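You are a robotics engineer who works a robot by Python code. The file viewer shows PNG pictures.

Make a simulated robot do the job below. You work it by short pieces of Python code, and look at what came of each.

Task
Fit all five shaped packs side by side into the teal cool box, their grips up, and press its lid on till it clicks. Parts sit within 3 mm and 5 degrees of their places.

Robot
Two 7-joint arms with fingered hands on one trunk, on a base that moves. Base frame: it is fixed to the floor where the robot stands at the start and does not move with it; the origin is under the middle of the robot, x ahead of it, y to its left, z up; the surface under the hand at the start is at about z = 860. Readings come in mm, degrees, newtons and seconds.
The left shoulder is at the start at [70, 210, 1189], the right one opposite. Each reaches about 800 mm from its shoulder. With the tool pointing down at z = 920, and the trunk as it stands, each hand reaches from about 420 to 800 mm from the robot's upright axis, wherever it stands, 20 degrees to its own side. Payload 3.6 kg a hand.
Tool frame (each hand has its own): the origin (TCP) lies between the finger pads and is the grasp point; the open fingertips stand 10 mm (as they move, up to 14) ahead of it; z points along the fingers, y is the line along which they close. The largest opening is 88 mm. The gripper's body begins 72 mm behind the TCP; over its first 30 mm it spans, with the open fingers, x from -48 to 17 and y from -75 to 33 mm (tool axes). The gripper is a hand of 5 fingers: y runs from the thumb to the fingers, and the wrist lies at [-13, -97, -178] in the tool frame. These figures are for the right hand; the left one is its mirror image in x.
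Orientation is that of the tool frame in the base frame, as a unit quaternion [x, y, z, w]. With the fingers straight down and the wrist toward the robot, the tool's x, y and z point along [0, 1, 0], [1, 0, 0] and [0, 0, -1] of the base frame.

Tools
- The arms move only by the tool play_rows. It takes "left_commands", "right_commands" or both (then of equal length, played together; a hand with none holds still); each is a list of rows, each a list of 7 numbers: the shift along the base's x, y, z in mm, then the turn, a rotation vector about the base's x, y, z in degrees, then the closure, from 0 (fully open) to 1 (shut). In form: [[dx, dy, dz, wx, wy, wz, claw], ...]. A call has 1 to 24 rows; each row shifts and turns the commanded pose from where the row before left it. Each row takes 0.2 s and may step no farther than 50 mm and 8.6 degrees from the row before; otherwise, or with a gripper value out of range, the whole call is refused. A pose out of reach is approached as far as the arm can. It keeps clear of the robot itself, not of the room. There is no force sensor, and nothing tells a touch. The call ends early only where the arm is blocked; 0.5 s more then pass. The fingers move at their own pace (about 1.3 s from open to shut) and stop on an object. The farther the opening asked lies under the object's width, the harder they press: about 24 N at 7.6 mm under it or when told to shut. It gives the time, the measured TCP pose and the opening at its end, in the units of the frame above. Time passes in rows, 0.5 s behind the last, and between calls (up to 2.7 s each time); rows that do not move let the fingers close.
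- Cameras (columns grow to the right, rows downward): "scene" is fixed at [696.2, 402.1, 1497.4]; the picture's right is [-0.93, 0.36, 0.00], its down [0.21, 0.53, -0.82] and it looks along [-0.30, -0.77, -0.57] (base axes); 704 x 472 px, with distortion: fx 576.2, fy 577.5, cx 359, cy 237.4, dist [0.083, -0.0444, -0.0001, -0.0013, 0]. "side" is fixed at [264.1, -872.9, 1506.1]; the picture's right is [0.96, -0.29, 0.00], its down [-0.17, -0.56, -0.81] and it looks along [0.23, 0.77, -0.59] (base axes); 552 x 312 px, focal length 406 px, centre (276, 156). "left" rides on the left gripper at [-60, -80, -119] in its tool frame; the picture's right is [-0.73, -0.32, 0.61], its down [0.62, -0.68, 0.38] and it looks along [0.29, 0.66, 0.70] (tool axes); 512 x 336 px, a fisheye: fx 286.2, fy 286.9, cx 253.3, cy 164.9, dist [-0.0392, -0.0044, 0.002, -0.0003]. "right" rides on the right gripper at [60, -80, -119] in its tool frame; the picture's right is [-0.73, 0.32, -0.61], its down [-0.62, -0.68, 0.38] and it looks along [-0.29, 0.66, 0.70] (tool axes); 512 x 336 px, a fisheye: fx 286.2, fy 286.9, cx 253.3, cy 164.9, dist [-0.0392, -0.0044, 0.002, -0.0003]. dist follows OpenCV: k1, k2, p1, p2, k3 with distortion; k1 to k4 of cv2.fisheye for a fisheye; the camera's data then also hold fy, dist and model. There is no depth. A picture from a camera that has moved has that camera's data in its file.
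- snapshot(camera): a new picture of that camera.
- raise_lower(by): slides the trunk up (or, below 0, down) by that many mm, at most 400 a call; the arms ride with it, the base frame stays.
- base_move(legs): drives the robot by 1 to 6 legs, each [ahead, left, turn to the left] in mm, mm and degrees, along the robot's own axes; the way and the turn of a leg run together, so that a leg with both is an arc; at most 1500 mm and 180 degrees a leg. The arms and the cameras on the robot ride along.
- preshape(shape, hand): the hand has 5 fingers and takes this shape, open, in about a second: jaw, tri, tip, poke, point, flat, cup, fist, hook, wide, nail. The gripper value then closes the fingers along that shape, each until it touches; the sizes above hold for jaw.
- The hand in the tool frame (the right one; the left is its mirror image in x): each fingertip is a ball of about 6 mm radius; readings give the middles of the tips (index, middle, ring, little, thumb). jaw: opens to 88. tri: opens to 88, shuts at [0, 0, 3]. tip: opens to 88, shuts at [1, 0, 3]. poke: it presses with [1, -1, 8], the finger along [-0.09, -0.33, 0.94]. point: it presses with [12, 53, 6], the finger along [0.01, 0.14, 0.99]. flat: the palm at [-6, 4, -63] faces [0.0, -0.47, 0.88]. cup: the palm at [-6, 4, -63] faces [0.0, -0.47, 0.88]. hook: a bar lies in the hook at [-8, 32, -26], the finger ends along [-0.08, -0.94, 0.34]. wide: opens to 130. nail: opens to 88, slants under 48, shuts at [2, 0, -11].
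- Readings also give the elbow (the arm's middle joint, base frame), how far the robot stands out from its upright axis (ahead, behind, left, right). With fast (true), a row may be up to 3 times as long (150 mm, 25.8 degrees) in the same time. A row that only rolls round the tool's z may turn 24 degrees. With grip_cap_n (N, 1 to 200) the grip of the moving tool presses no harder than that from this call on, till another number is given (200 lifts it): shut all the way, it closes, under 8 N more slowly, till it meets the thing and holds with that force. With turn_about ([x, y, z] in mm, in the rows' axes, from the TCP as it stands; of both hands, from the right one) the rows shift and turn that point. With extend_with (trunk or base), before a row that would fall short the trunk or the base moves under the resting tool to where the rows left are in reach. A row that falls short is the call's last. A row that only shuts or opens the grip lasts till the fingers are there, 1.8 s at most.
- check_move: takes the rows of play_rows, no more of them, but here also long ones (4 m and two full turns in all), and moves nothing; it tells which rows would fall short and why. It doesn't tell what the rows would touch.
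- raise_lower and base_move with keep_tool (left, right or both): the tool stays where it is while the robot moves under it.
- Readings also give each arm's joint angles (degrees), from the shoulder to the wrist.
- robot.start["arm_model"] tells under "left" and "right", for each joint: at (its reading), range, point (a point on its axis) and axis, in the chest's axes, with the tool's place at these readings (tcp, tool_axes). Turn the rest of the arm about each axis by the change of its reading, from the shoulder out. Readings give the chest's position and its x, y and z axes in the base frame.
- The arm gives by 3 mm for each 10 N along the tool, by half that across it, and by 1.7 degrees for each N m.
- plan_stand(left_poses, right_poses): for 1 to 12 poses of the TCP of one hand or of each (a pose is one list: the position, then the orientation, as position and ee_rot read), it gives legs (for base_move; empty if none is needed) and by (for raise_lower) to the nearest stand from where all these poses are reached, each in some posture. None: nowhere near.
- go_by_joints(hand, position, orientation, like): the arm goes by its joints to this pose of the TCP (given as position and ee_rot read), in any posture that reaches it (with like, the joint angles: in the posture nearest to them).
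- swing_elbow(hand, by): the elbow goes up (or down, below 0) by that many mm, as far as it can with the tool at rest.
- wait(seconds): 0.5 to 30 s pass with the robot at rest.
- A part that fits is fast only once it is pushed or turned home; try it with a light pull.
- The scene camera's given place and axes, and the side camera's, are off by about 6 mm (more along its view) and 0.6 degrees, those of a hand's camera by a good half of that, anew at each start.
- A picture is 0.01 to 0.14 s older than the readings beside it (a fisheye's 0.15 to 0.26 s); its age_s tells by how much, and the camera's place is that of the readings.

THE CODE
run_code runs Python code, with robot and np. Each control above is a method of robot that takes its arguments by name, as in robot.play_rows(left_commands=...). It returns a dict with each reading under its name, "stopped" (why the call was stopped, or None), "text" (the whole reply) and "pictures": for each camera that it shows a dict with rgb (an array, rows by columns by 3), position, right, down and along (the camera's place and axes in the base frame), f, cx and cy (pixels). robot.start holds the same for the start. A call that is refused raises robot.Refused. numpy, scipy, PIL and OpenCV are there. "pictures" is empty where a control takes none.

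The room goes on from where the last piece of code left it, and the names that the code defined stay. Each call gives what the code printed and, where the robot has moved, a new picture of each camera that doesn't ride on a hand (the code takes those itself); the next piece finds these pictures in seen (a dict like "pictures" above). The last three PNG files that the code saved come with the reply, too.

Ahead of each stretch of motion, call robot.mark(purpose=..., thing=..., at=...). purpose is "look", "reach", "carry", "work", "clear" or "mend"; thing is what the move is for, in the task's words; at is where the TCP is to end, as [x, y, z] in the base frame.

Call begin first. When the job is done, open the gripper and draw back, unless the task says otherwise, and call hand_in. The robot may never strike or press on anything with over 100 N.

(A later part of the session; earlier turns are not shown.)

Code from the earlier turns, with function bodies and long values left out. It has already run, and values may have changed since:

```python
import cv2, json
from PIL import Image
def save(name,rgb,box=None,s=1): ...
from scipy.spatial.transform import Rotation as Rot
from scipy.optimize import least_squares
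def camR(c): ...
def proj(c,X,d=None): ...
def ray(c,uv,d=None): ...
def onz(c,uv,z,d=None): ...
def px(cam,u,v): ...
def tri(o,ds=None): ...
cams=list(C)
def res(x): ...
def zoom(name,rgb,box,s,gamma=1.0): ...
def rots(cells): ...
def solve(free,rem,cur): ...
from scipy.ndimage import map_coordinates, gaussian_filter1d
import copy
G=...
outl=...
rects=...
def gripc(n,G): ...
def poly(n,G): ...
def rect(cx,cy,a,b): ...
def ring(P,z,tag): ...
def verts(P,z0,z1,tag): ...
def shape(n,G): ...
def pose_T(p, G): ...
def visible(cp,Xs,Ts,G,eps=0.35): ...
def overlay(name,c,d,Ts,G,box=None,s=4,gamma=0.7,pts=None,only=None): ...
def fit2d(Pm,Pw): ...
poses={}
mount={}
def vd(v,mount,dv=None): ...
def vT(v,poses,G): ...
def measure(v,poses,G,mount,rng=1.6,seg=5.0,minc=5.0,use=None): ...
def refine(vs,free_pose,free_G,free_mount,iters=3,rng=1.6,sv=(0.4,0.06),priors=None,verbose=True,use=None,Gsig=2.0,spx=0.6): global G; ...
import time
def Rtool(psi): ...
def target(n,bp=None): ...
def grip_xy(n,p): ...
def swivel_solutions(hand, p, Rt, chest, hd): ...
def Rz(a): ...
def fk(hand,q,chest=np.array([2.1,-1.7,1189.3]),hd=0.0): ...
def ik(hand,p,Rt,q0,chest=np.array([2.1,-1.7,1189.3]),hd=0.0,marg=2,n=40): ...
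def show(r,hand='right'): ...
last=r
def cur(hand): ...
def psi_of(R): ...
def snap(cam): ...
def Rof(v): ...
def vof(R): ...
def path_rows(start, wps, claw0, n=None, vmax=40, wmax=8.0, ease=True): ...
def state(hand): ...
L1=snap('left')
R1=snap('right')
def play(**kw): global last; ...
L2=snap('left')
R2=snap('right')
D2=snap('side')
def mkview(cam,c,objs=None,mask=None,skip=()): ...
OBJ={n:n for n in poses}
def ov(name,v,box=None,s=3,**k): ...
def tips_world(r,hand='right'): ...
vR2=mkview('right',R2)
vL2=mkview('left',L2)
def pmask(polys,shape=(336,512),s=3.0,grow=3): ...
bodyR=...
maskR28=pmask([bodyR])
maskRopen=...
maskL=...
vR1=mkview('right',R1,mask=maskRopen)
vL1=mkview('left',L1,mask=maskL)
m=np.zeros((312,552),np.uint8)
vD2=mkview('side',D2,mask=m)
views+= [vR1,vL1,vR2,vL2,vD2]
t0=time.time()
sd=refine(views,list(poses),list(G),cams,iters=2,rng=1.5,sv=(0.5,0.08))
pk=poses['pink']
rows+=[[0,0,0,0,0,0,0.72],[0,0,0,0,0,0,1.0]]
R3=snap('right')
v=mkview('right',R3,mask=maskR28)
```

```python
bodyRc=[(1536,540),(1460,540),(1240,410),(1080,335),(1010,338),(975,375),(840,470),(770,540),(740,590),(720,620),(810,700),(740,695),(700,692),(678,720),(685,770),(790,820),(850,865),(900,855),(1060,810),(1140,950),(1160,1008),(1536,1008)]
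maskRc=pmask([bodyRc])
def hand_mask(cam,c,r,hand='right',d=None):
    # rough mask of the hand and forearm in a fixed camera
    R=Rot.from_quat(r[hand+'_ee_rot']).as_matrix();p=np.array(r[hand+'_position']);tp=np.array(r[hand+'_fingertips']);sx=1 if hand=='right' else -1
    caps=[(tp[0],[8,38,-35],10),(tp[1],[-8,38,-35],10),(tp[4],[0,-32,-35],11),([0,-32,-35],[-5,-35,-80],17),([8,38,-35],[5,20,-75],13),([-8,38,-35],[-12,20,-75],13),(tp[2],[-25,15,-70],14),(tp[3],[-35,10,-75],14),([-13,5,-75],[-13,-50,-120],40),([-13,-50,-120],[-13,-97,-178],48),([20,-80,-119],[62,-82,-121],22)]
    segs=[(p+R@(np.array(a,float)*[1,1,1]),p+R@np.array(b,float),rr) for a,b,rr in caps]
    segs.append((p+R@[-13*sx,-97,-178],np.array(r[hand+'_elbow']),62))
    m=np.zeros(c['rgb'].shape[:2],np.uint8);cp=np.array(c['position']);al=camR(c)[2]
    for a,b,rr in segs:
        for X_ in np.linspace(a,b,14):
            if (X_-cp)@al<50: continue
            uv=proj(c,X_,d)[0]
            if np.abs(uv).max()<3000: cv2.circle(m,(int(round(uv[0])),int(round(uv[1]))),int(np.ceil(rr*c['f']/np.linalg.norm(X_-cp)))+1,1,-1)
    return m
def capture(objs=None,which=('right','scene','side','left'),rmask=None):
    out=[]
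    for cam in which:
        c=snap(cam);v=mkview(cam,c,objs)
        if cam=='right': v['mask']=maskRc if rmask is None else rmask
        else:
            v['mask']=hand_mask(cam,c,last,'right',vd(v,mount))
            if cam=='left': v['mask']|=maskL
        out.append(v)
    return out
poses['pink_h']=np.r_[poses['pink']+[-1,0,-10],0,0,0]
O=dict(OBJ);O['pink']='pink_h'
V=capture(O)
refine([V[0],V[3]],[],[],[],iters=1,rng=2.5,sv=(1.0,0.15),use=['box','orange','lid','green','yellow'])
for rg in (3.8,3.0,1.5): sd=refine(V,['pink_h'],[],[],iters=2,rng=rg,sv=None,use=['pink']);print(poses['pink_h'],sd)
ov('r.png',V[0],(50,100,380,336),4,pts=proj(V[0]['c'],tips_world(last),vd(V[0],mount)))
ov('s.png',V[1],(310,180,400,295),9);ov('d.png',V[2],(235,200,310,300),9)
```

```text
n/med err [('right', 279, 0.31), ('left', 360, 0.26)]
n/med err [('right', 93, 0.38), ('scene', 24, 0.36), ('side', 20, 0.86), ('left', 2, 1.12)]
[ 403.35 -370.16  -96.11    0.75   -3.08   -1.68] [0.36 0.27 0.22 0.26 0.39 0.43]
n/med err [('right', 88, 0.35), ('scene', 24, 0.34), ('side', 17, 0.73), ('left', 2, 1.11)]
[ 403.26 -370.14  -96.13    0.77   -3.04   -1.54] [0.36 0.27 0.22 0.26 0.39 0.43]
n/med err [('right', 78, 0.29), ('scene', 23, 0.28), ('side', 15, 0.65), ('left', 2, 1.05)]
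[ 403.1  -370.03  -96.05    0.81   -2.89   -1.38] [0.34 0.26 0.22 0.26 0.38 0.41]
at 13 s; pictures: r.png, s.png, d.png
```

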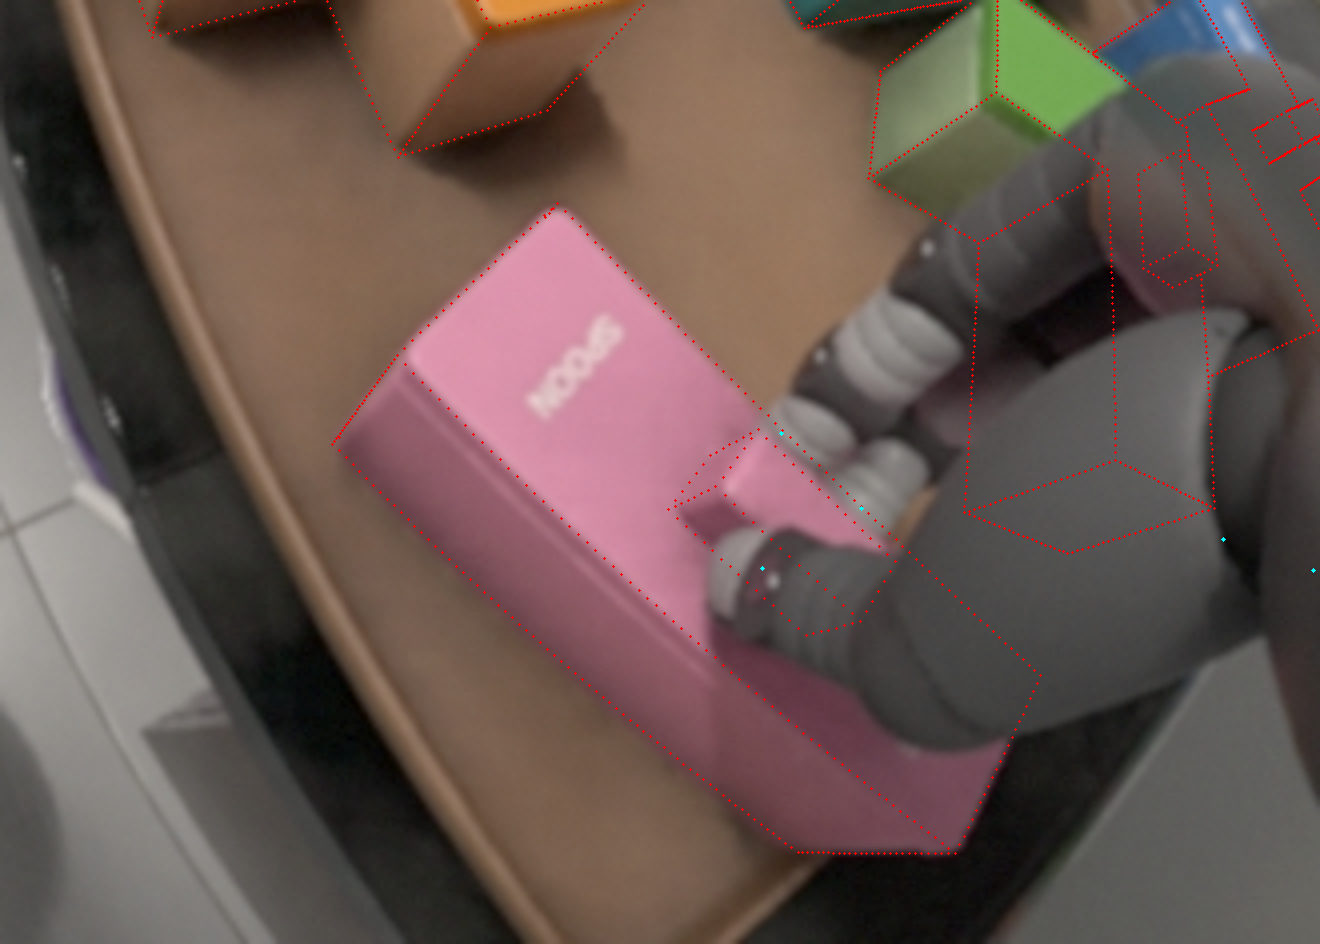

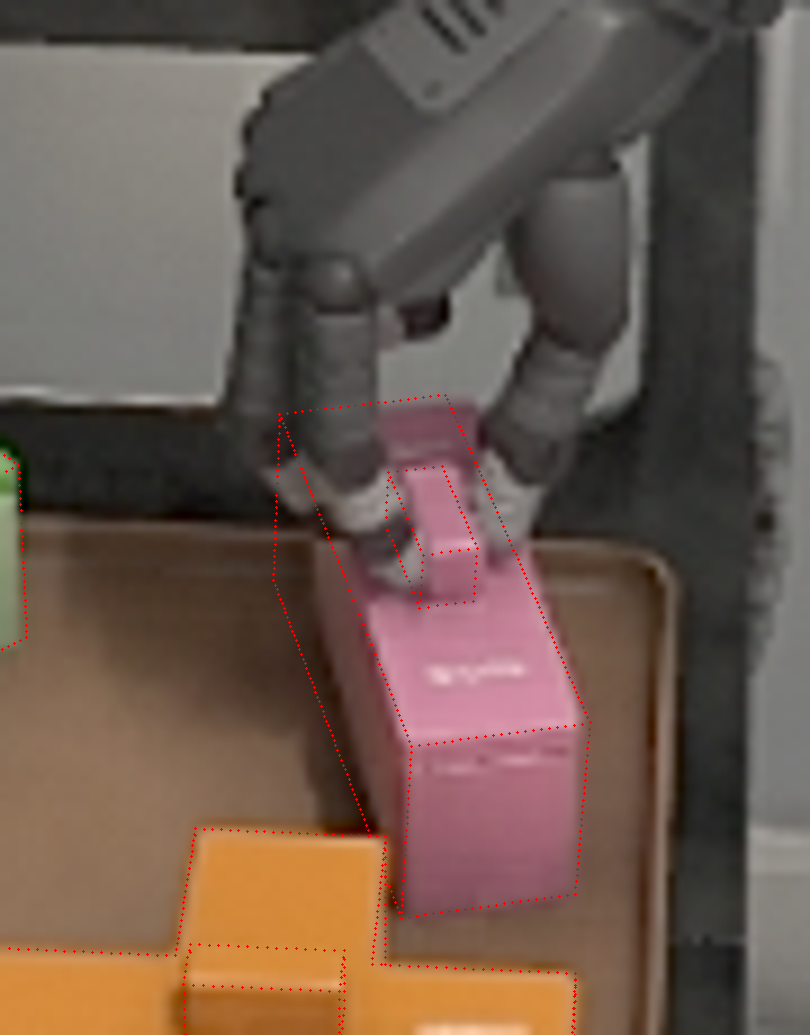

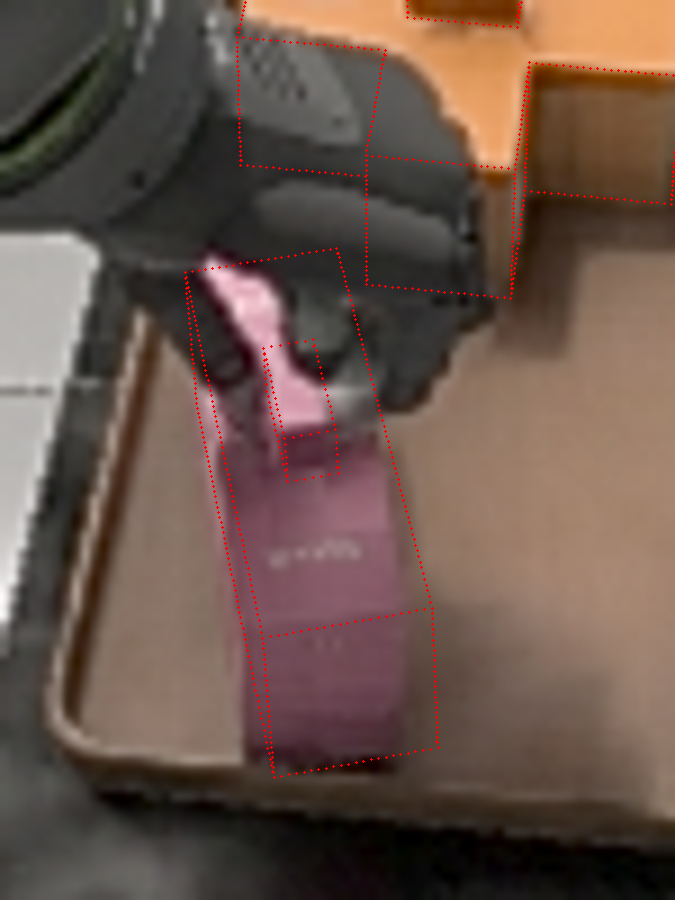

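```python
def fitobj(vs,n,key,starts,rngs=(3.5,2.5,1.5,1.2),prior=None,verbose=True):
    best=None;A,B,_,_=shape(n,G);dvs=[vd(v,mount) for v in vs]
    for p0 in starts:
        p=np.array(p0,float)
        for rg in rngs:
            poses[key]=p;data=[]
            for v,d in zip(vs,dvs):
                M=measure(v,poses,G,mount,rng=rg,use=[n],minc=4.0)
                if M: data.append((v,d,np.array([A[o[1]]+(B[o[1]]-A[o[1]])*o[2] for o in M]),np.array([o[3] for o in M]),np.array([o[4] for o in M]),np.array([o[5] for o in M])))
            def er(p):
                R,t=pose_T(p,G);return [((proj(v['c'],Xl@R.T+t,d)-uv)*nn).sum(1) for v,d,Xl,uv,nn,w in data]
            W=np.concatenate([x[5] for x in data]);sc=max(0.4,rg/3)
            def f(p):
                e=np.concatenate(er(p));r=np.sign(e)*np.sqrt(np.log1p((e/sc)**2))*sc*W/0.6
                return r if prior is None else np.r_[r,(p-prior[0])/prior[1]]
            s=least_squares(f,p,max_nfev=15);p=s.x
        E=er(p);score=(W*np.exp(-np.concatenate(E)**2/(2*0.4**2))).sum()
        if verbose: print('  ',p,'score %.1f'%score)
        if best is None or score>best[0]: best=(score,p,np.sqrt(np.diag(np.linalg.pinv(s.jac.T@s.jac))),[(x[0]['cam'],len(e),round(float(np.median(np.abs(e))),2)) for x,e in zip(data,E)])
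    poses[key]=best[1];print(key,best[1],'sd',best[2],best[3]);return best[1]
t0=time.time()
fitobj(V,'pink','pink_h',[[x,y,a,0,rx,0] for x,y in((402,-367),(400,-368)) for a in(-98.5,-101) for rx in (0,-2.5)])
print(time.time()-t0)
ov('r.png',V[0],(50,100,380,336),4,pts=proj(V[0]['c'],tips_world(last),vd(V[0],mount)))
ov('s.png',V[1],(310,180,400,295),9);ov('d.png',V[2],(235,200,310,300),9)
```

```text
[ 403.27 -370.1   -96.05    0.81   -2.99   -1.58] score 62.1
   [ 403.28 -370.1   -96.05    0.81   -2.99   -1.58] score 62.1
   [ 402.08 -370.    -96.74    1.01   -2.86   -0.66] score 62.2
   [ 402.13 -370.    -96.69    1.01   -2.86   -0.71] score 63.0
   [ 402.07 -370.    -96.75    1.01   -2.86   -0.66] score 62.0
   [ 402.06 -370.    -96.76    1.02   -2.86   -0.65] score 62.1
   [ 402.07 -370.    -96.76    1.01   -2.86   -0.66] score 62.0
   [ 402.07 -370.    -96.75    1.01   -2.86   -0.66] score 62.0
pink_h [ 402.13 -370.    -96.69    1.01   -2.86   -0.71] sd [0.39 0.26 0.29 0.24 0.37 0.39] [('right', 85, 0.28), ('scene', 23, 0.37), ('side', 17, 0.64), ('left', 2, 0.95)]
8.396907329559326
at 13 s; pictures: r.png, s.png, d.png
```

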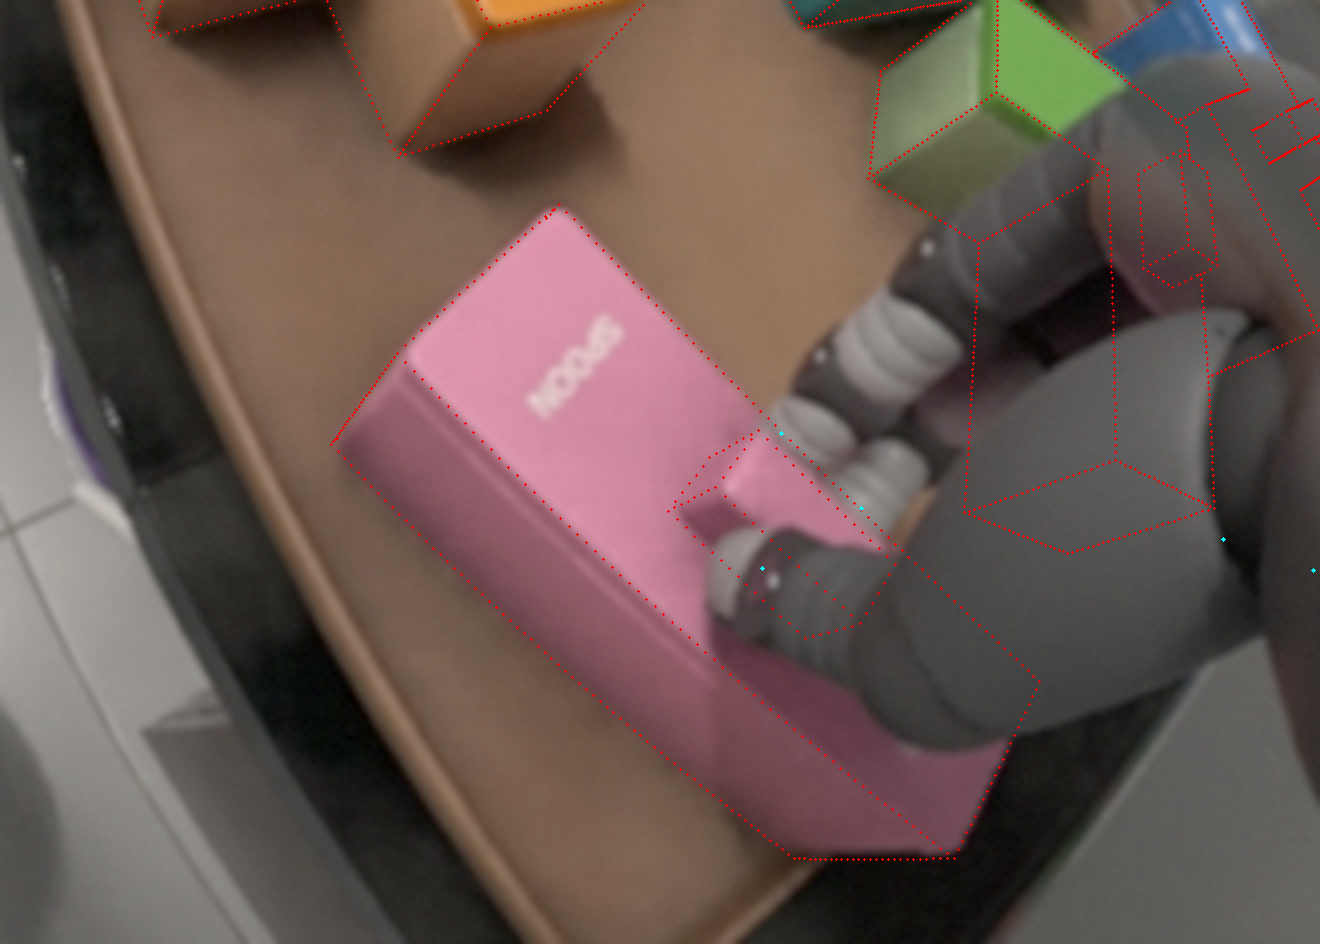

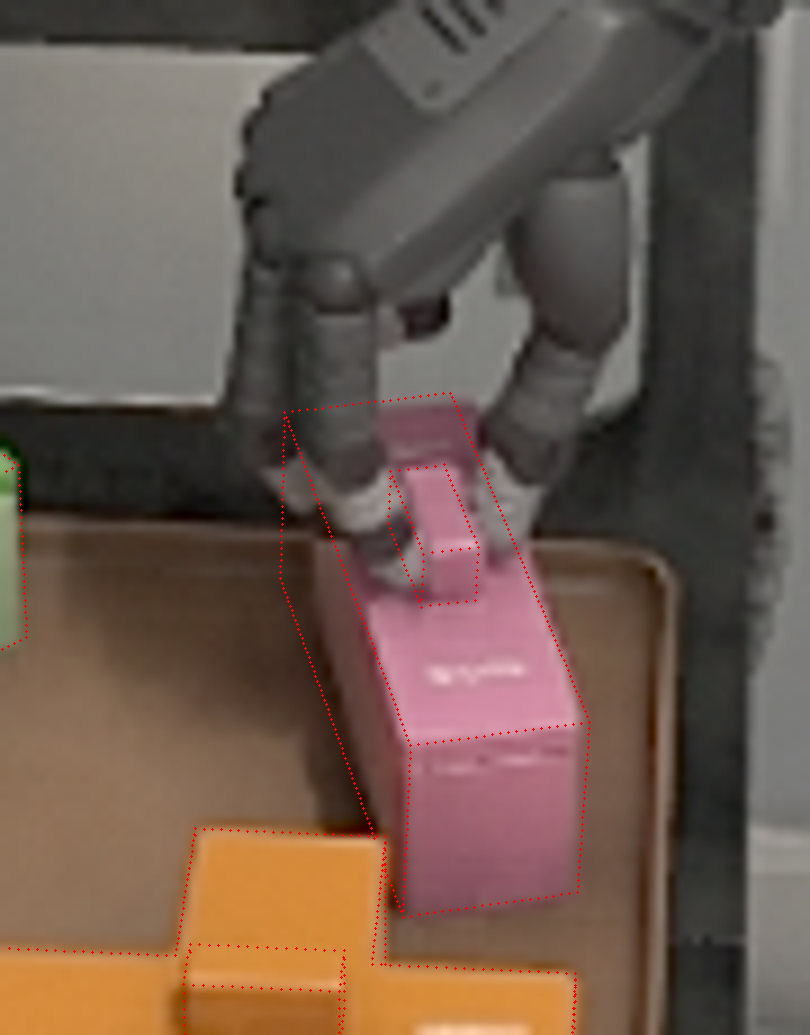

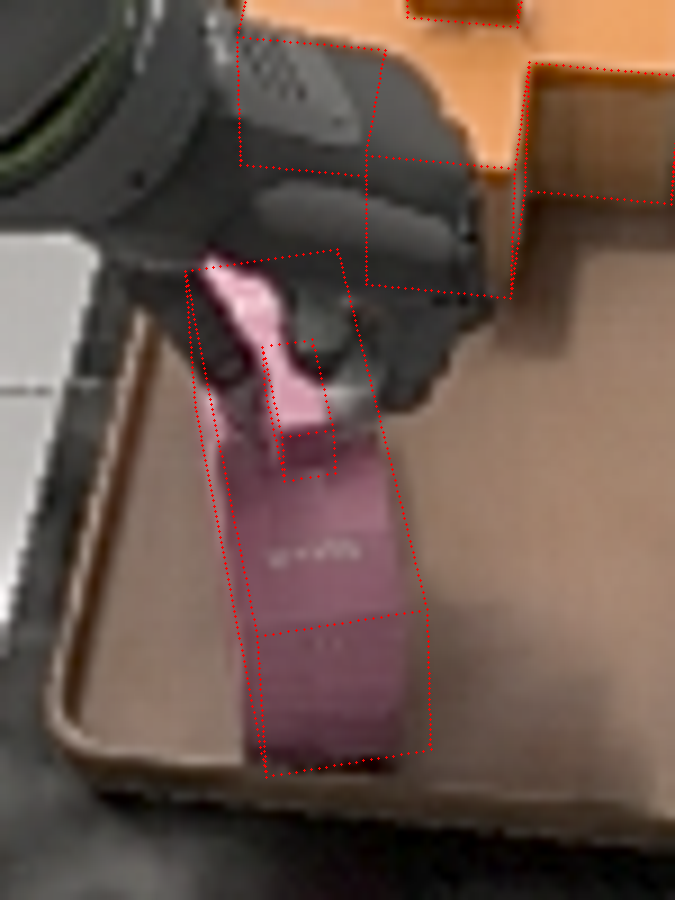

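```python
fitobj(V[1:3],'pink','pink_h',[[x,y,a,0,0,0] for x,y in((402,-367),(400,-368)) for a in(-98.5,-101)])
ov('r.png',V[0],(50,100,380,336),4,pts=proj(V[0]['c'],tips_world(last),vd(V[0],mount)))
ov('s.png',V[1],(310,180,400,295),9);ov('d.png',V[2],(235,200,310,300),9)
print(V[0]['dv'])
```

```text
[ 399.54 -368.29 -100.15    1.74   -2.64    0.94] score 25.0
   [ 399.54 -368.29 -100.15    1.74   -2.64    0.94] score 25.0
   [ 399.51 -368.3  -100.02    1.73   -2.62    1.07] score 25.0
   [ 399.54 -368.29 -100.15    1.74   -2.64    0.94] score 25.0
pink_h [ 399.54 -368.29 -100.15    1.74   -2.64    0.94] sd [0.58 1.5  0.6  0.54 1.17 1.04] [('scene', 23, 0.12), ('side', 16, 0.14)]
[ 0.37 -0.43  1.2   0.06 -0.03  0.04]
at 13 s; pictures: r.png, s.png, d.png
```

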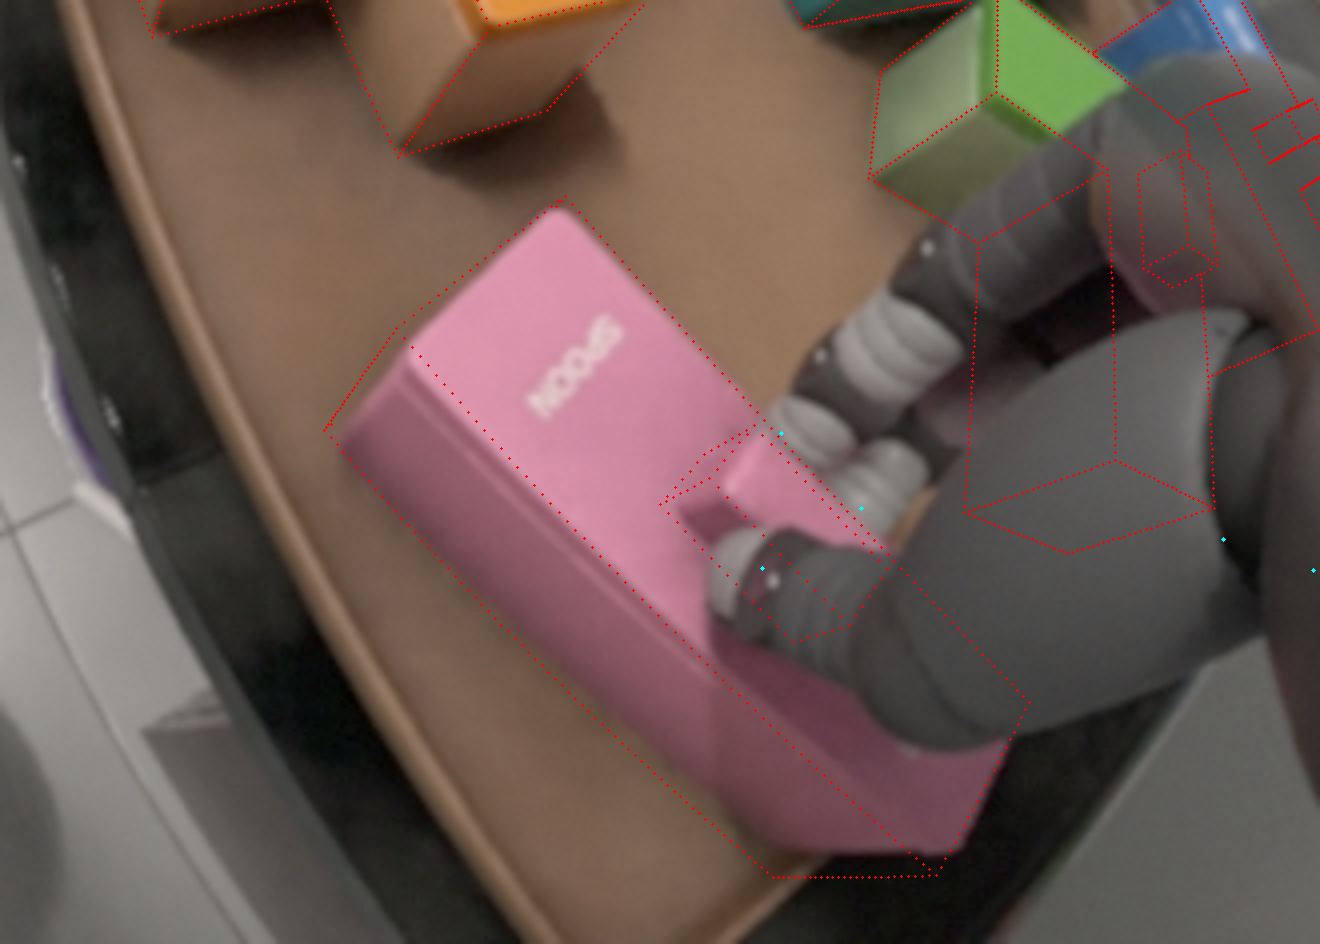

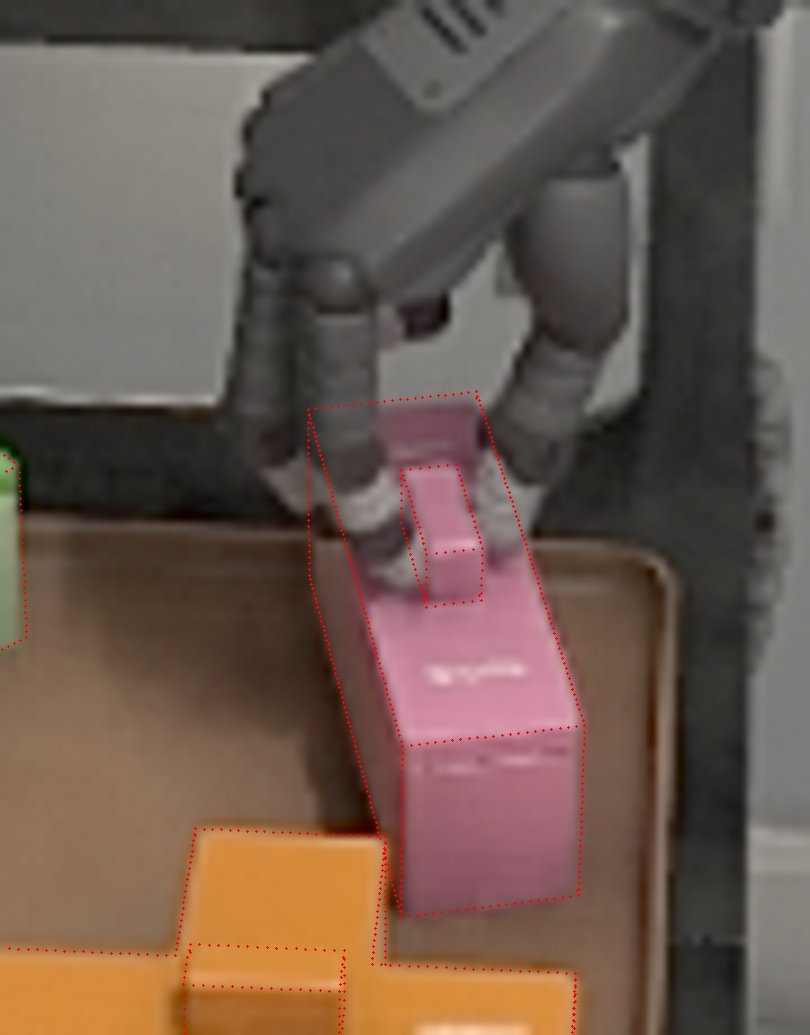

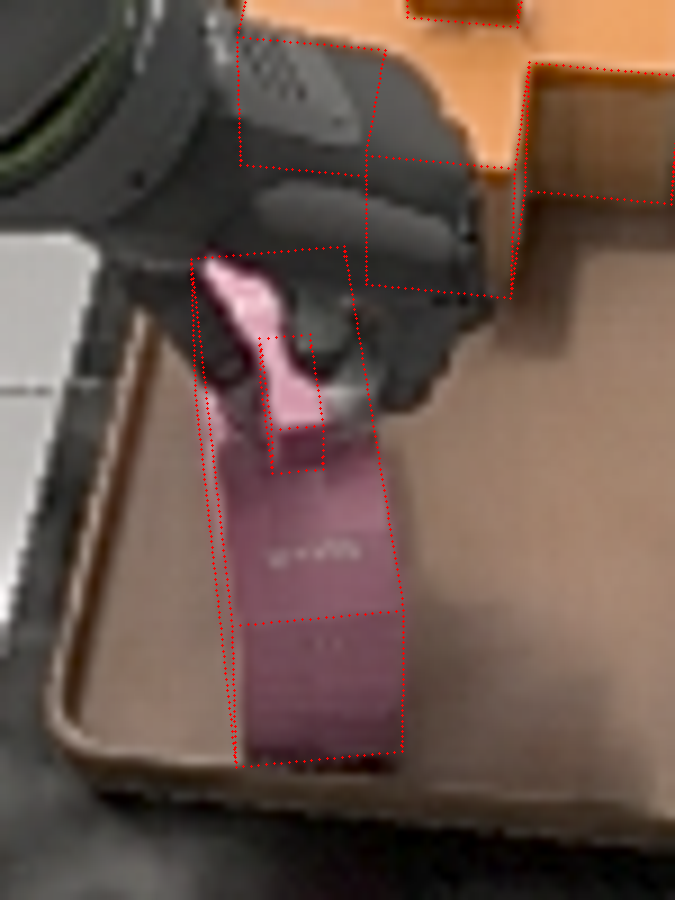

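```python
import inspect
GAM={'scene':2.2,'side':2.2,'left':2.2,'right':2.2}
G.update(gapb=1.2,gapv=1.4,cap=4.0,zb=0.0)
_shape_old=shape
_cache={}
def shape(n,G):
    key=(n,tuple(G.values()))
    if key in _cache: return _cache[key]
    if n in outl:
        P=poly(n,G);H=G['H'];p=G['pitch'];Pb=poly(n,dict(G,gap=G['gapb']));Pv=poly(n,dict(G,gap=G['gapv']));g=max(G['gapb'],G['gapv'],G['gap'])-0.2
        E=ring(P,H,'top')+ring(Pb,G['zb'],'bot')+verts(Pv,2,H-G['cap'],'vert')+ring(P,H-G['cap'],'cap')
        gx,gy=gripc(n,G); Q=rect(gx,gy,G['gl']/2,G['gw']/2)
        E+=ring(Q,H+G['gh'],'gtop')+verts(Q,H,H+G['gh'],'gvert')
        g0=G['gap']
        B=[(a*p+g,b*p-g,c*p+g,d*p-g,0,H) for a,b,c,d in rects[n]]+[(a*p+g0,b*p-g0,c*p+g0,d*p-g0,H-G['cap'],H) for a,b,c,d in rects[n]]+[(gx-G['gl']/2,gx+G['gl']/2,gy-G['gw']/2,gy+G['gw']/2,H,H+G['gh'])]
        out=np.array([e[0] for e in E]),np.array([e[1] for e in E]),[e[2] for e in E],np.array(B)
    else: out=_shape_old(n,G)
    if len(_cache)>3000: _cache.clear()
    _cache[key]=out;return out
def measure(v,poses,G,mount,rng=1.6,seg=5.0,minc=5.0,use=None):
    c=v['c'];d=vd(v,mount);Ts=vT(v,poses,G);cp=np.array(c['position'])+d[:3]
    gam=GAM[v['cam']]
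    if v.get('_g')!=gam: v['_lin']=[np.ascontiguousarray((np.asarray(c['rgb'])[...,k]/255.)**gam) for k in range(3)];v['_g']=gam
    img=v['_lin'];Hh,Ww=img[0].shape;out=[]
    off=np.arange(-6,6.01,0.125)
    for n,(R,t) in Ts.items():
        if n in v.get('skip',()) or (use and n not in use): continue
        A,B,tags,_=shape(n,G);Aw=A@R.T+t;Bw=B@R.T+t
        S=[];Ls=np.linalg.norm(proj(c,Aw,d)-proj(c,Bw,d),axis=1)
        for e in range(len(A)):
            L=Ls[e]
            if L<5 or L>2000: continue
            mg=max(1.5,2.0*L/np.linalg.norm(A[e]-B[e]));k=max(1,int((L-2*mg)/seg)); m0=min(0.4,mg/L); bs=np.linspace(m0,1-m0,k+1)
            for i in range(k): S.append((e,bs[i],bs[i+1]))
        if not S: continue
        S=np.array(S);e=S[:,0].astype(int)
        ss=S[:,1:2]+(S[:,2:3]-S[:,1:2])*np.linspace(0,1,5)[None]
        Xs=Aw[e][:,None]+(Bw[e]-Aw[e])[:,None]*ss[...,None]
        vis=visible(cp,Xs.reshape(-1,3),Ts,G).reshape(-1,5).all(1)
        vis&=(((Xs[:,2]-cp)@camR(c)[2])>20)
        UV=proj(c,Xs.reshape(-1,3),d).reshape(-1,5,2)
        vis&=(UV.min((1,2))>=4)&(UV[...,0].max(1)<=Ww-5)&(UV[...,1].max(1)<=Hh-5)
        I=np.where(vis)[0]
        if v['mask'] is not None and len(I): I=I[~v['mask'][UV[I,:,1].round().astype(int),UV[I,:,0].round().astype(int)].any(1)]
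        if not len(I): continue
        uv=UV[I];tg=uv[:,-1]-uv[:,0];tg/=np.linalg.norm(tg,axis=1,keepdims=True);NN=np.stack([-tg[:,1],tg[:,0]],1)
        Pp=uv[:,:,None,:]+off[None,None,:,None]*NN[:,None,None,:]
        pr=np.stack([map_coordinates(img[ch],[Pp[...,1],Pp[...,0]],order=1,mode='nearest').mean(1) for ch in range(3)],-1)
        gg=gaussian_filter1d(pr,4,axis=1,order=1,mode='nearest')*8
        lv=pr[:,np.abs(off)<=2.5].mean(1,keepdims=True)+0.01
        gg=gg*255/gam*lv**(1/gam-1);GG=np.sqrt((gg**2).sum(-1))
        for i,g,nn in zip(I,GG,NN):
            pk=1+np.where((g[1:-1]>g[:-2])&(g[1:-1]>=g[2:])&(np.abs(off[1:-1])<=rng)&(g[1:-1]>minc))[0]
            if not len(pk): 
                out.append((n,e[i],ss[i,2],UV[i,2],nn,0,tags[e[i]],UV[i,2]));continue
            j=pk[np.argmax(g[pk]*np.exp(-off[pk]**2/(2*(0.6*rng)**2)))]
            o=off[j]+0.125*0.5*(g[j-1]-g[j+1])/(g[j-1]-2*g[j]+g[j+1])
            out.append((n,e[i],ss[i,2],UV[i,2]+o*nn,nn,g[j],tags[e[i]],UV[i,2]))
    if not out: return out
    Q=np.array([o[7] for o in out]);N=np.array([o[4] for o in out]);nid={n:k for k,n in enumerate(Ts)};ids=np.array([nid[o[0]]*1000+o[1] for o in out]);res=[]
    iscap=np.array([o[6]=='cap' for o in out])
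    for i,o in enumerate(out):
        if o[5]==0 or o[6]=='cap' and o[0] in('pink','blue'): continue
        dd=Q-Q[i];par=np.abs(N@N[i])>0.95;near=(np.abs(dd@np.array([N[i][1],-N[i][0]]))<seg)&par&(ids!=ids[i])
        dm=np.abs(dd[near]@N[i]).min() if near.any() else 9
        w=min(1,o[5]/15)*np.clip((dm-1.2)/2.5,0.0,1)
        if w>0.05: res.append(o[:5]+(w,o[6]))
    return res
poses['pink_h']=np.array([400.3,-368.8,-99.3,1.7,-2.6,0.5])
keep=(copy.deepcopy(G),copy.deepcopy(poses),copy.deepcopy(mount))
Gfree=[k for k in G if k!='zb']
cal=[views[i] for i in (0,2,3,5,6,7,8)]+V[:3]
t0=time.time()
sd=refine(cal,list(poses),Gfree,cams,iters=3,rng=1.8,sv=(0.5,0.08))
print(time.time()-t0);print({k:round(float(v),2) for k,v in G.items()});print(poses);print(mount);print([v['dv'] for v in cal])
ov('r.png',V[0],(50,0,380,336),4,pts=proj(V[0]['c'],tips_world(last),vd(V[0],mount)))
ov('d.png',V[2],(235,200,310,300),9)
```

```text
n/med err [('scene', 624, 0.14), ('left', 561, 0.14), ('right', 380, 0.18), ('left', 552, 0.14), ('right', 405, 0.15), ('left', 265, 0.13), ('side', 209, 0.15), ('right', 346, 0.19), ('scene', 604, 0.14), ('side', 195, 0.17)]
89.82078957557678
{'pitch': 36.0, 'gap': 0.78, 'H': 44.72, 'gl': 27.1, 'gw': 11.09, 'gh': 13.53, 'bi_u': 54.74, 'bi_v': 108.67, 'rim': 3.91, 'wall': 5.52, 'bH': 40.06, 'ledge': 30.67, 'floor': 7.89, 'th': 39.69, 'thw': 17.12, 'lu': 62.22, 'lv': 116.0, 'lH': 45.56, 'hl': 34.07, 'hw': 7.31, 'hh': 17.45, 'g_green_x': 11.14, 'g_green_y': 0.8, 'g_orange_y': 0.39, 'z0': 865.04, 'gapb': 1.92, 'gapv': 1.83, 'cap': 5.37, 'zb': 0.0}
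{'lid': array([ 653.88, -261.17,  -26.83]), 'box': array([ 551.98, -122.88,  -24.29]), 'orange': array([ 476.76, -249.91,  -24.33]), 'pink': array([ 403.93, -366.03,  -86.73]), 'green': array([ 522.38, -427.26,   19.5 ]), 'blue': array([ 620.64, -463.21,  -27.69]), 'yellow': array([696.39, -99.76, -29.81]), 'pink_h': array([ 400.75, -369.22,  -96.36,    1.38,   -1.85,   -0.18])}
{'scene': array([-2.34, -1.78,  0.34, -0.34,  0.18, -0.52]), 'side': array([-1.95,  0.66, -4.  ,  0.2 ,  0.21, -0.02]), 'left': array([ 0.26, -3.05, -1.13, -0.04,  0.26,  0.01]), 'right': array([-0.9 , -4.18,  2.66, -0.1 , -0.06,  0.03])}
[array([0., 0., 0., 0., 0., 0.]), array([ 0.05,  0.43,  0.27,  0.04, -0.01,  0.05]), array([ 0.02, -0.23,  0.1 , -0.  , -0.  , -0.04]), array([-0.02, -0.16, -0.02, -0.03, -0.01, -0.  ]), array([ 0.04,  0.67, -0.71,  0.02,  0.08,  0.05]), array([-0.22, -0.34, -0.16,  0.02,  0.05, -0.06]), array([0., 0., 0., 0., 0., 0.]), array([ 0.15, -0.3 ,  0.57, -0.01, -0.07, -0.02]), array([0., 0., 0., 0., 0., 0.]), array([0., 0., 0., 0., 0., 0.])]
at 13 s; pictures: r.png, d.png
```

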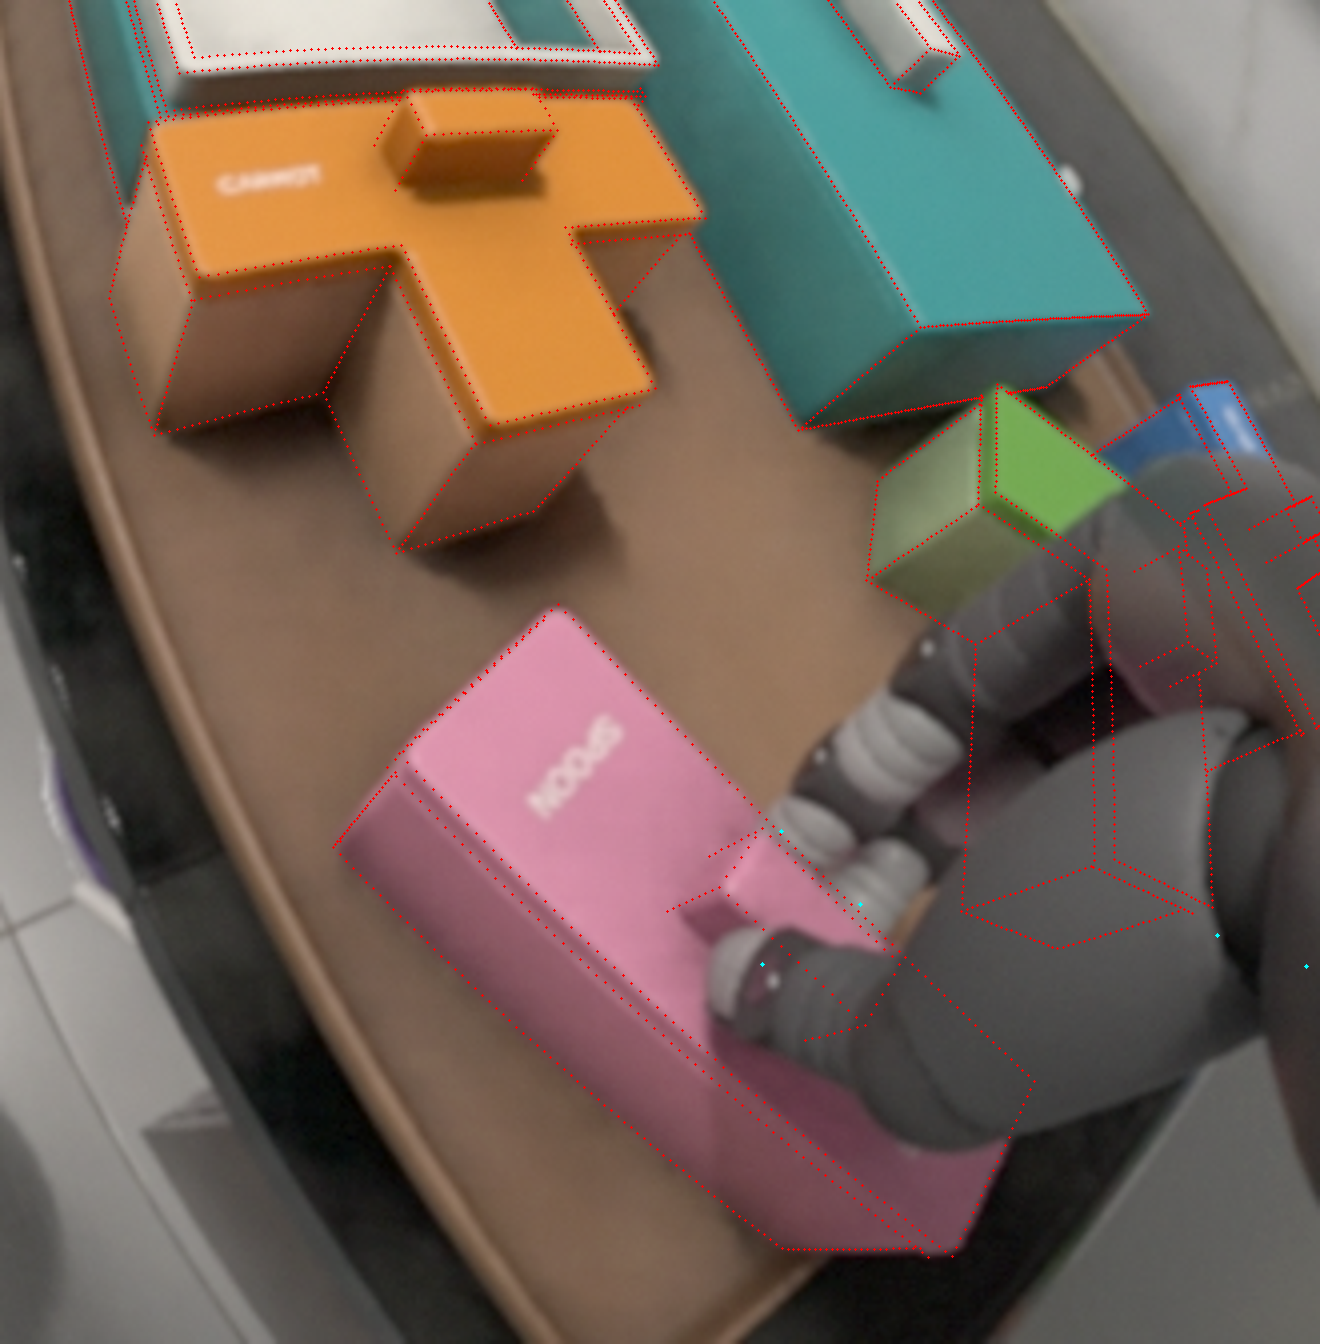

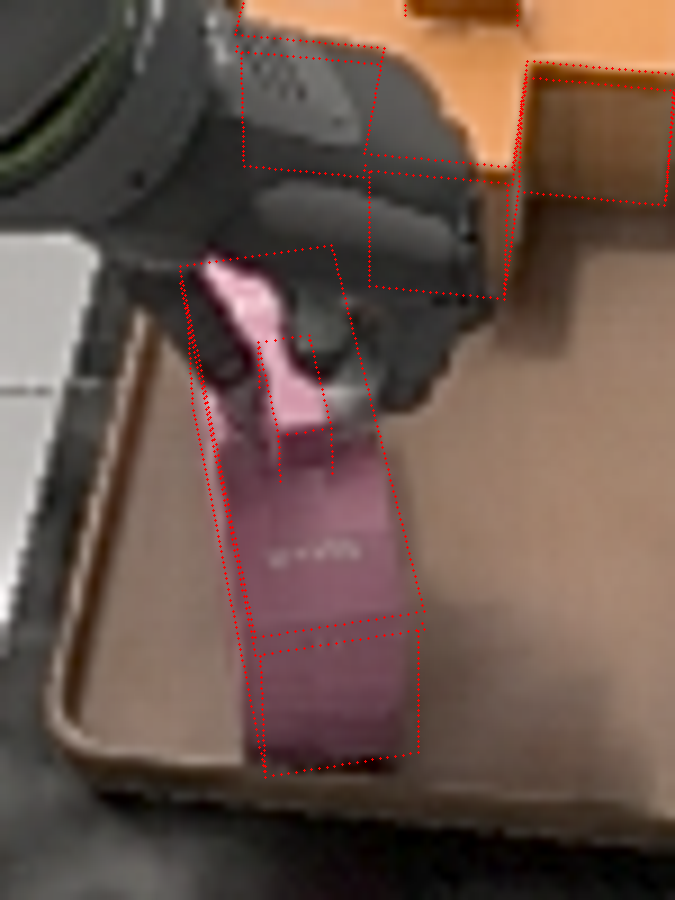

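```python
fitobj(V[1:3],'pink','pink_h',[[400,-368,-100,1,-2,0]])
def T4(R,t): T=np.eye(4);T[:3,:3]=R;T[:3,3]=t;return T
def Thand(): p,R=cur('right');return T4(R,p)
def Tp(p): return T4(*pose_T(p,G))
def p_of(T):
    R=T[:3,:3];a=np.degrees(np.arctan2(R[1,0],R[0,0]))
    for _ in range(4):
        w=np.degrees(Rot.from_matrix(R@Rz(a).T).as_rotvec());a+=w[2]
    return np.array([T[0,3],T[1,3],a,T[2,3]-G['z0'],w[0],w[1]])
def hand_for(p,Thp):
    T=Tp(p)@np.linalg.inv(Thp);return np.r_[T[:3,3],vof(T[:3,:3])]
Thp=np.linalg.inv(Thand())@Tp(poses['pink_h'])
tp_=target('pink');hv=hand_for([*tp_,G['bH']+8,0,0],Thp);print(hv)
s0=state('right')
def up(s,dz,**k):
    s=np.array(s[:6],float);s[2]+=dz;return s
mid=(s0+hv)/2;mid[2]=1000
w1=up(s0,35);w2=s0+(hv-s0)*0.12;w2[2]=985;w4=s0+(hv-s0)*0.95;w4[2]=995;w4[3:]=hv[3:]
rows=path_rows(s0,[[*w,1] for w in (w1,w2,mid,w4,hv)],1.0,vmax=30,wmax=7.0)+[[0,0,0,0,0,0,1]]
print(np.array(rows));print(robot.check_move(right_commands=rows)['text'])
```

```text
[ 399.64 -367.07  -99.94    2.12   -0.96    0.84] score 15.0
pink_h [ 399.64 -367.07  -99.94    2.12   -0.96    0.84] sd [0.74 1.61 0.65 0.99 1.41 1.24] [('scene', 17, 0.16), ('side', 9, 0.2)]
[ 515.83 -200.97  968.61   79.3     0.99    0.81]
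[[  0.     0.    14.55   0.     0.     0.     1.  ]
 [  1.4    2.08  28.64   0.01   0.01   0.95   1.  ]
 [  9.83  14.57  17.3    0.1    0.05   6.68   1.  ]
 [ 10.05  14.9    6.86   0.1    0.04   6.79   1.  ]
 [ 10.15  15.05   4.92   0.11   0.03   6.79   1.  ]
 [ 10.09  14.96   3.31   0.12   0.02   6.79   1.  ]
 [  9.86  14.61   1.64   0.13   0.01   6.79   1.  ]
 [  9.19  13.62   0.15   0.14   0.     6.79   1.  ]
 [  7.87  11.66  -0.15   0.14  -0.01   6.79   1.  ]
 [  7.38  10.94  -0.3    0.15  -0.02   6.79   1.  ]
 [  7.41  10.99  -0.51   0.16  -0.03   6.79   1.  ]
 [  8.09  12.    -0.89   0.17  -0.04   6.79   1.  ]
 [ 11.81  17.5   -2.32   0.17  -0.04   6.57   1.  ]
 [  6.68   9.91 -17.37   0.01  -0.     0.34   1.  ]
 [  1.52   2.25  -9.82   0.     0.     0.     1.  ]
 [  0.     0.     0.     0.     0.     0.     1.  ]]
every row is in reach
right fingertips at the last pose, as now bent (base frame): [[512.0, -190.0, 963.0], [527.0, -196.0, 965.0], [537.0, -211.0, 1019.0], [545.0, -213.0, 1023.0], [513.0, -210.0, 965.0]]
at 13 s; pictures: scene, side
```

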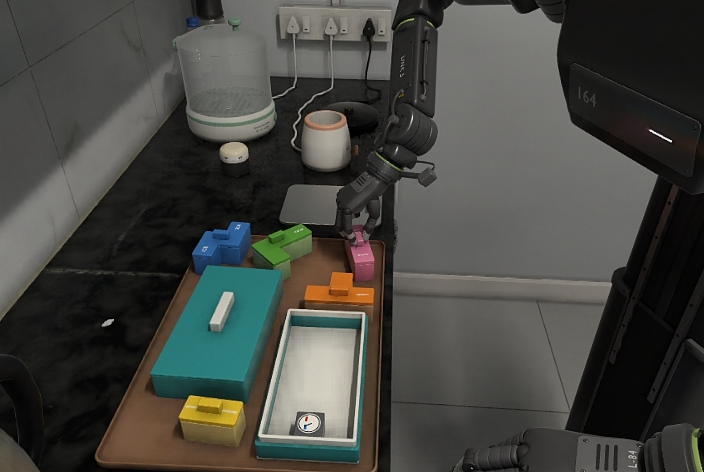

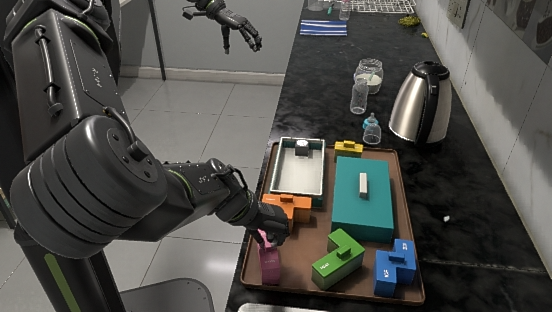

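```python
robot.mark(purpose='carry',thing='pink pack',at=[516,-201,928])
play(right_commands=[[0,0,12,0,0,0,1],[0,0,24,0,0,0,1],[1,2,18,0,0,1,1],[0,0,0,0,0,0,1]])
def track(n,Thp,use_env=None,starts=((0,0,0,0,0,0),),rmask=None,which=('right','scene','side','left')):
    key=n+'_h';poses[key]=p_of(Thand()@Thp);O=dict(OBJ);O[n]=key
    V=capture(O,which,rmask)
    env=[k for k in OBJ if k!=n] if use_env is None else use_env
    hv_=[v for v in V if v['cam'] in('left','right')]
    refine(hv_,[],[],[],iters=1,rng=3.0,sv=(1.0,0.12),use=env,verbose=False)
    refine(hv_,[],[],[],iters=1,rng=1.5,sv=(1.0,0.12),use=env)
    print('dv',[v['dv'] for v in hv_])
    p0=poses[key].copy()
    fitobj(V,n,key,[p0+np.array(s) for s in starts],verbose=len(starts)>1)
    return V,np.linalg.inv(Thand())@Tp(poses[key])
def ovs(V,n,m=22):
    R,t=pose_T(poses[V[0]['objs'][n]],G);A=shape(n,G)[0]@R.T+t;ims=[]
    for v in V:
        if v['cam']=='right': ov('r.png',v,(20,0,400,336),3.6);continue
        uv=proj(v['c'],A,vd(v,mount));H_,W_=v['c']['rgb'].shape[:2]
        cx,cy=(uv.min(0)+uv.max(0))/2;hw=max(np.ptp(uv,axis=0))/2+m
        b=(int(cx-hw),int(cy-hw),int(cx-hw)+int(2*hw),int(cy-hw)+int(2*hw))
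        ov('tmp.jpg',v,b,660/int(2*hw));ims.append(Image.open('tmp.jpg').resize((660,660)))
    if ims:
        im=Image.new('RGB',(660*len(ims),660))
        for i,a in enumerate(ims): im.paste(a,(660*i,0))
        im.save('f.png')
V,Thp=track('pink',Thp,starts=[(0,0,a,0,0,0) for a in (-4,0,4)])
ovs(V,'pink')
```

```text
t 14.3 stopped None
right [ 406.4 -361.7  972.9] psi 4.46 tilt [-0.16 -0.01] open 4.8 q [47.4, 88.4, -96.7, 137.9, 5.0, -46.9, 83.3]
  tips [[6.6, 7.7, 3.7], [-7.2, 6.7, 3.4], [-22.1, -3.8, -55.3], [-30.8, -5.2, -59.5], [1.7, -10.6, 2.0]]
  base [73.6, -72.1, -0.1] chest [79.0, -68.8, 1339.9]
n/med err [('right', 371, 0.17), ('left', 258, 0.12)]
dv [array([ 0.68, -0.53,  0.12, -0.02,  0.05, -0.02]), array([-0.44, -0.15, -0.01,  0.02,  0.06, -0.06])]
   [ 398.77 -364.37 -104.03   52.94   -2.04    3.41] score 13.6
   [ 399.32 -365.28  -87.87   54.21   -3.72    3.15] score 63.8
   [ 399.93 -368.03  -88.97   54.05   -5.31    2.57] score 58.7
pink_h [ 399.32 -365.28  -87.87   54.21   -3.72    3.15] sd [0.21 0.35 0.35 0.42 0.6  0.23] [('right', 65, 0.13), ('scene', 22, 0.59), ('side', 13, 0.72)]
at 14 s; pictures: scene, side, r.png, f.png
```

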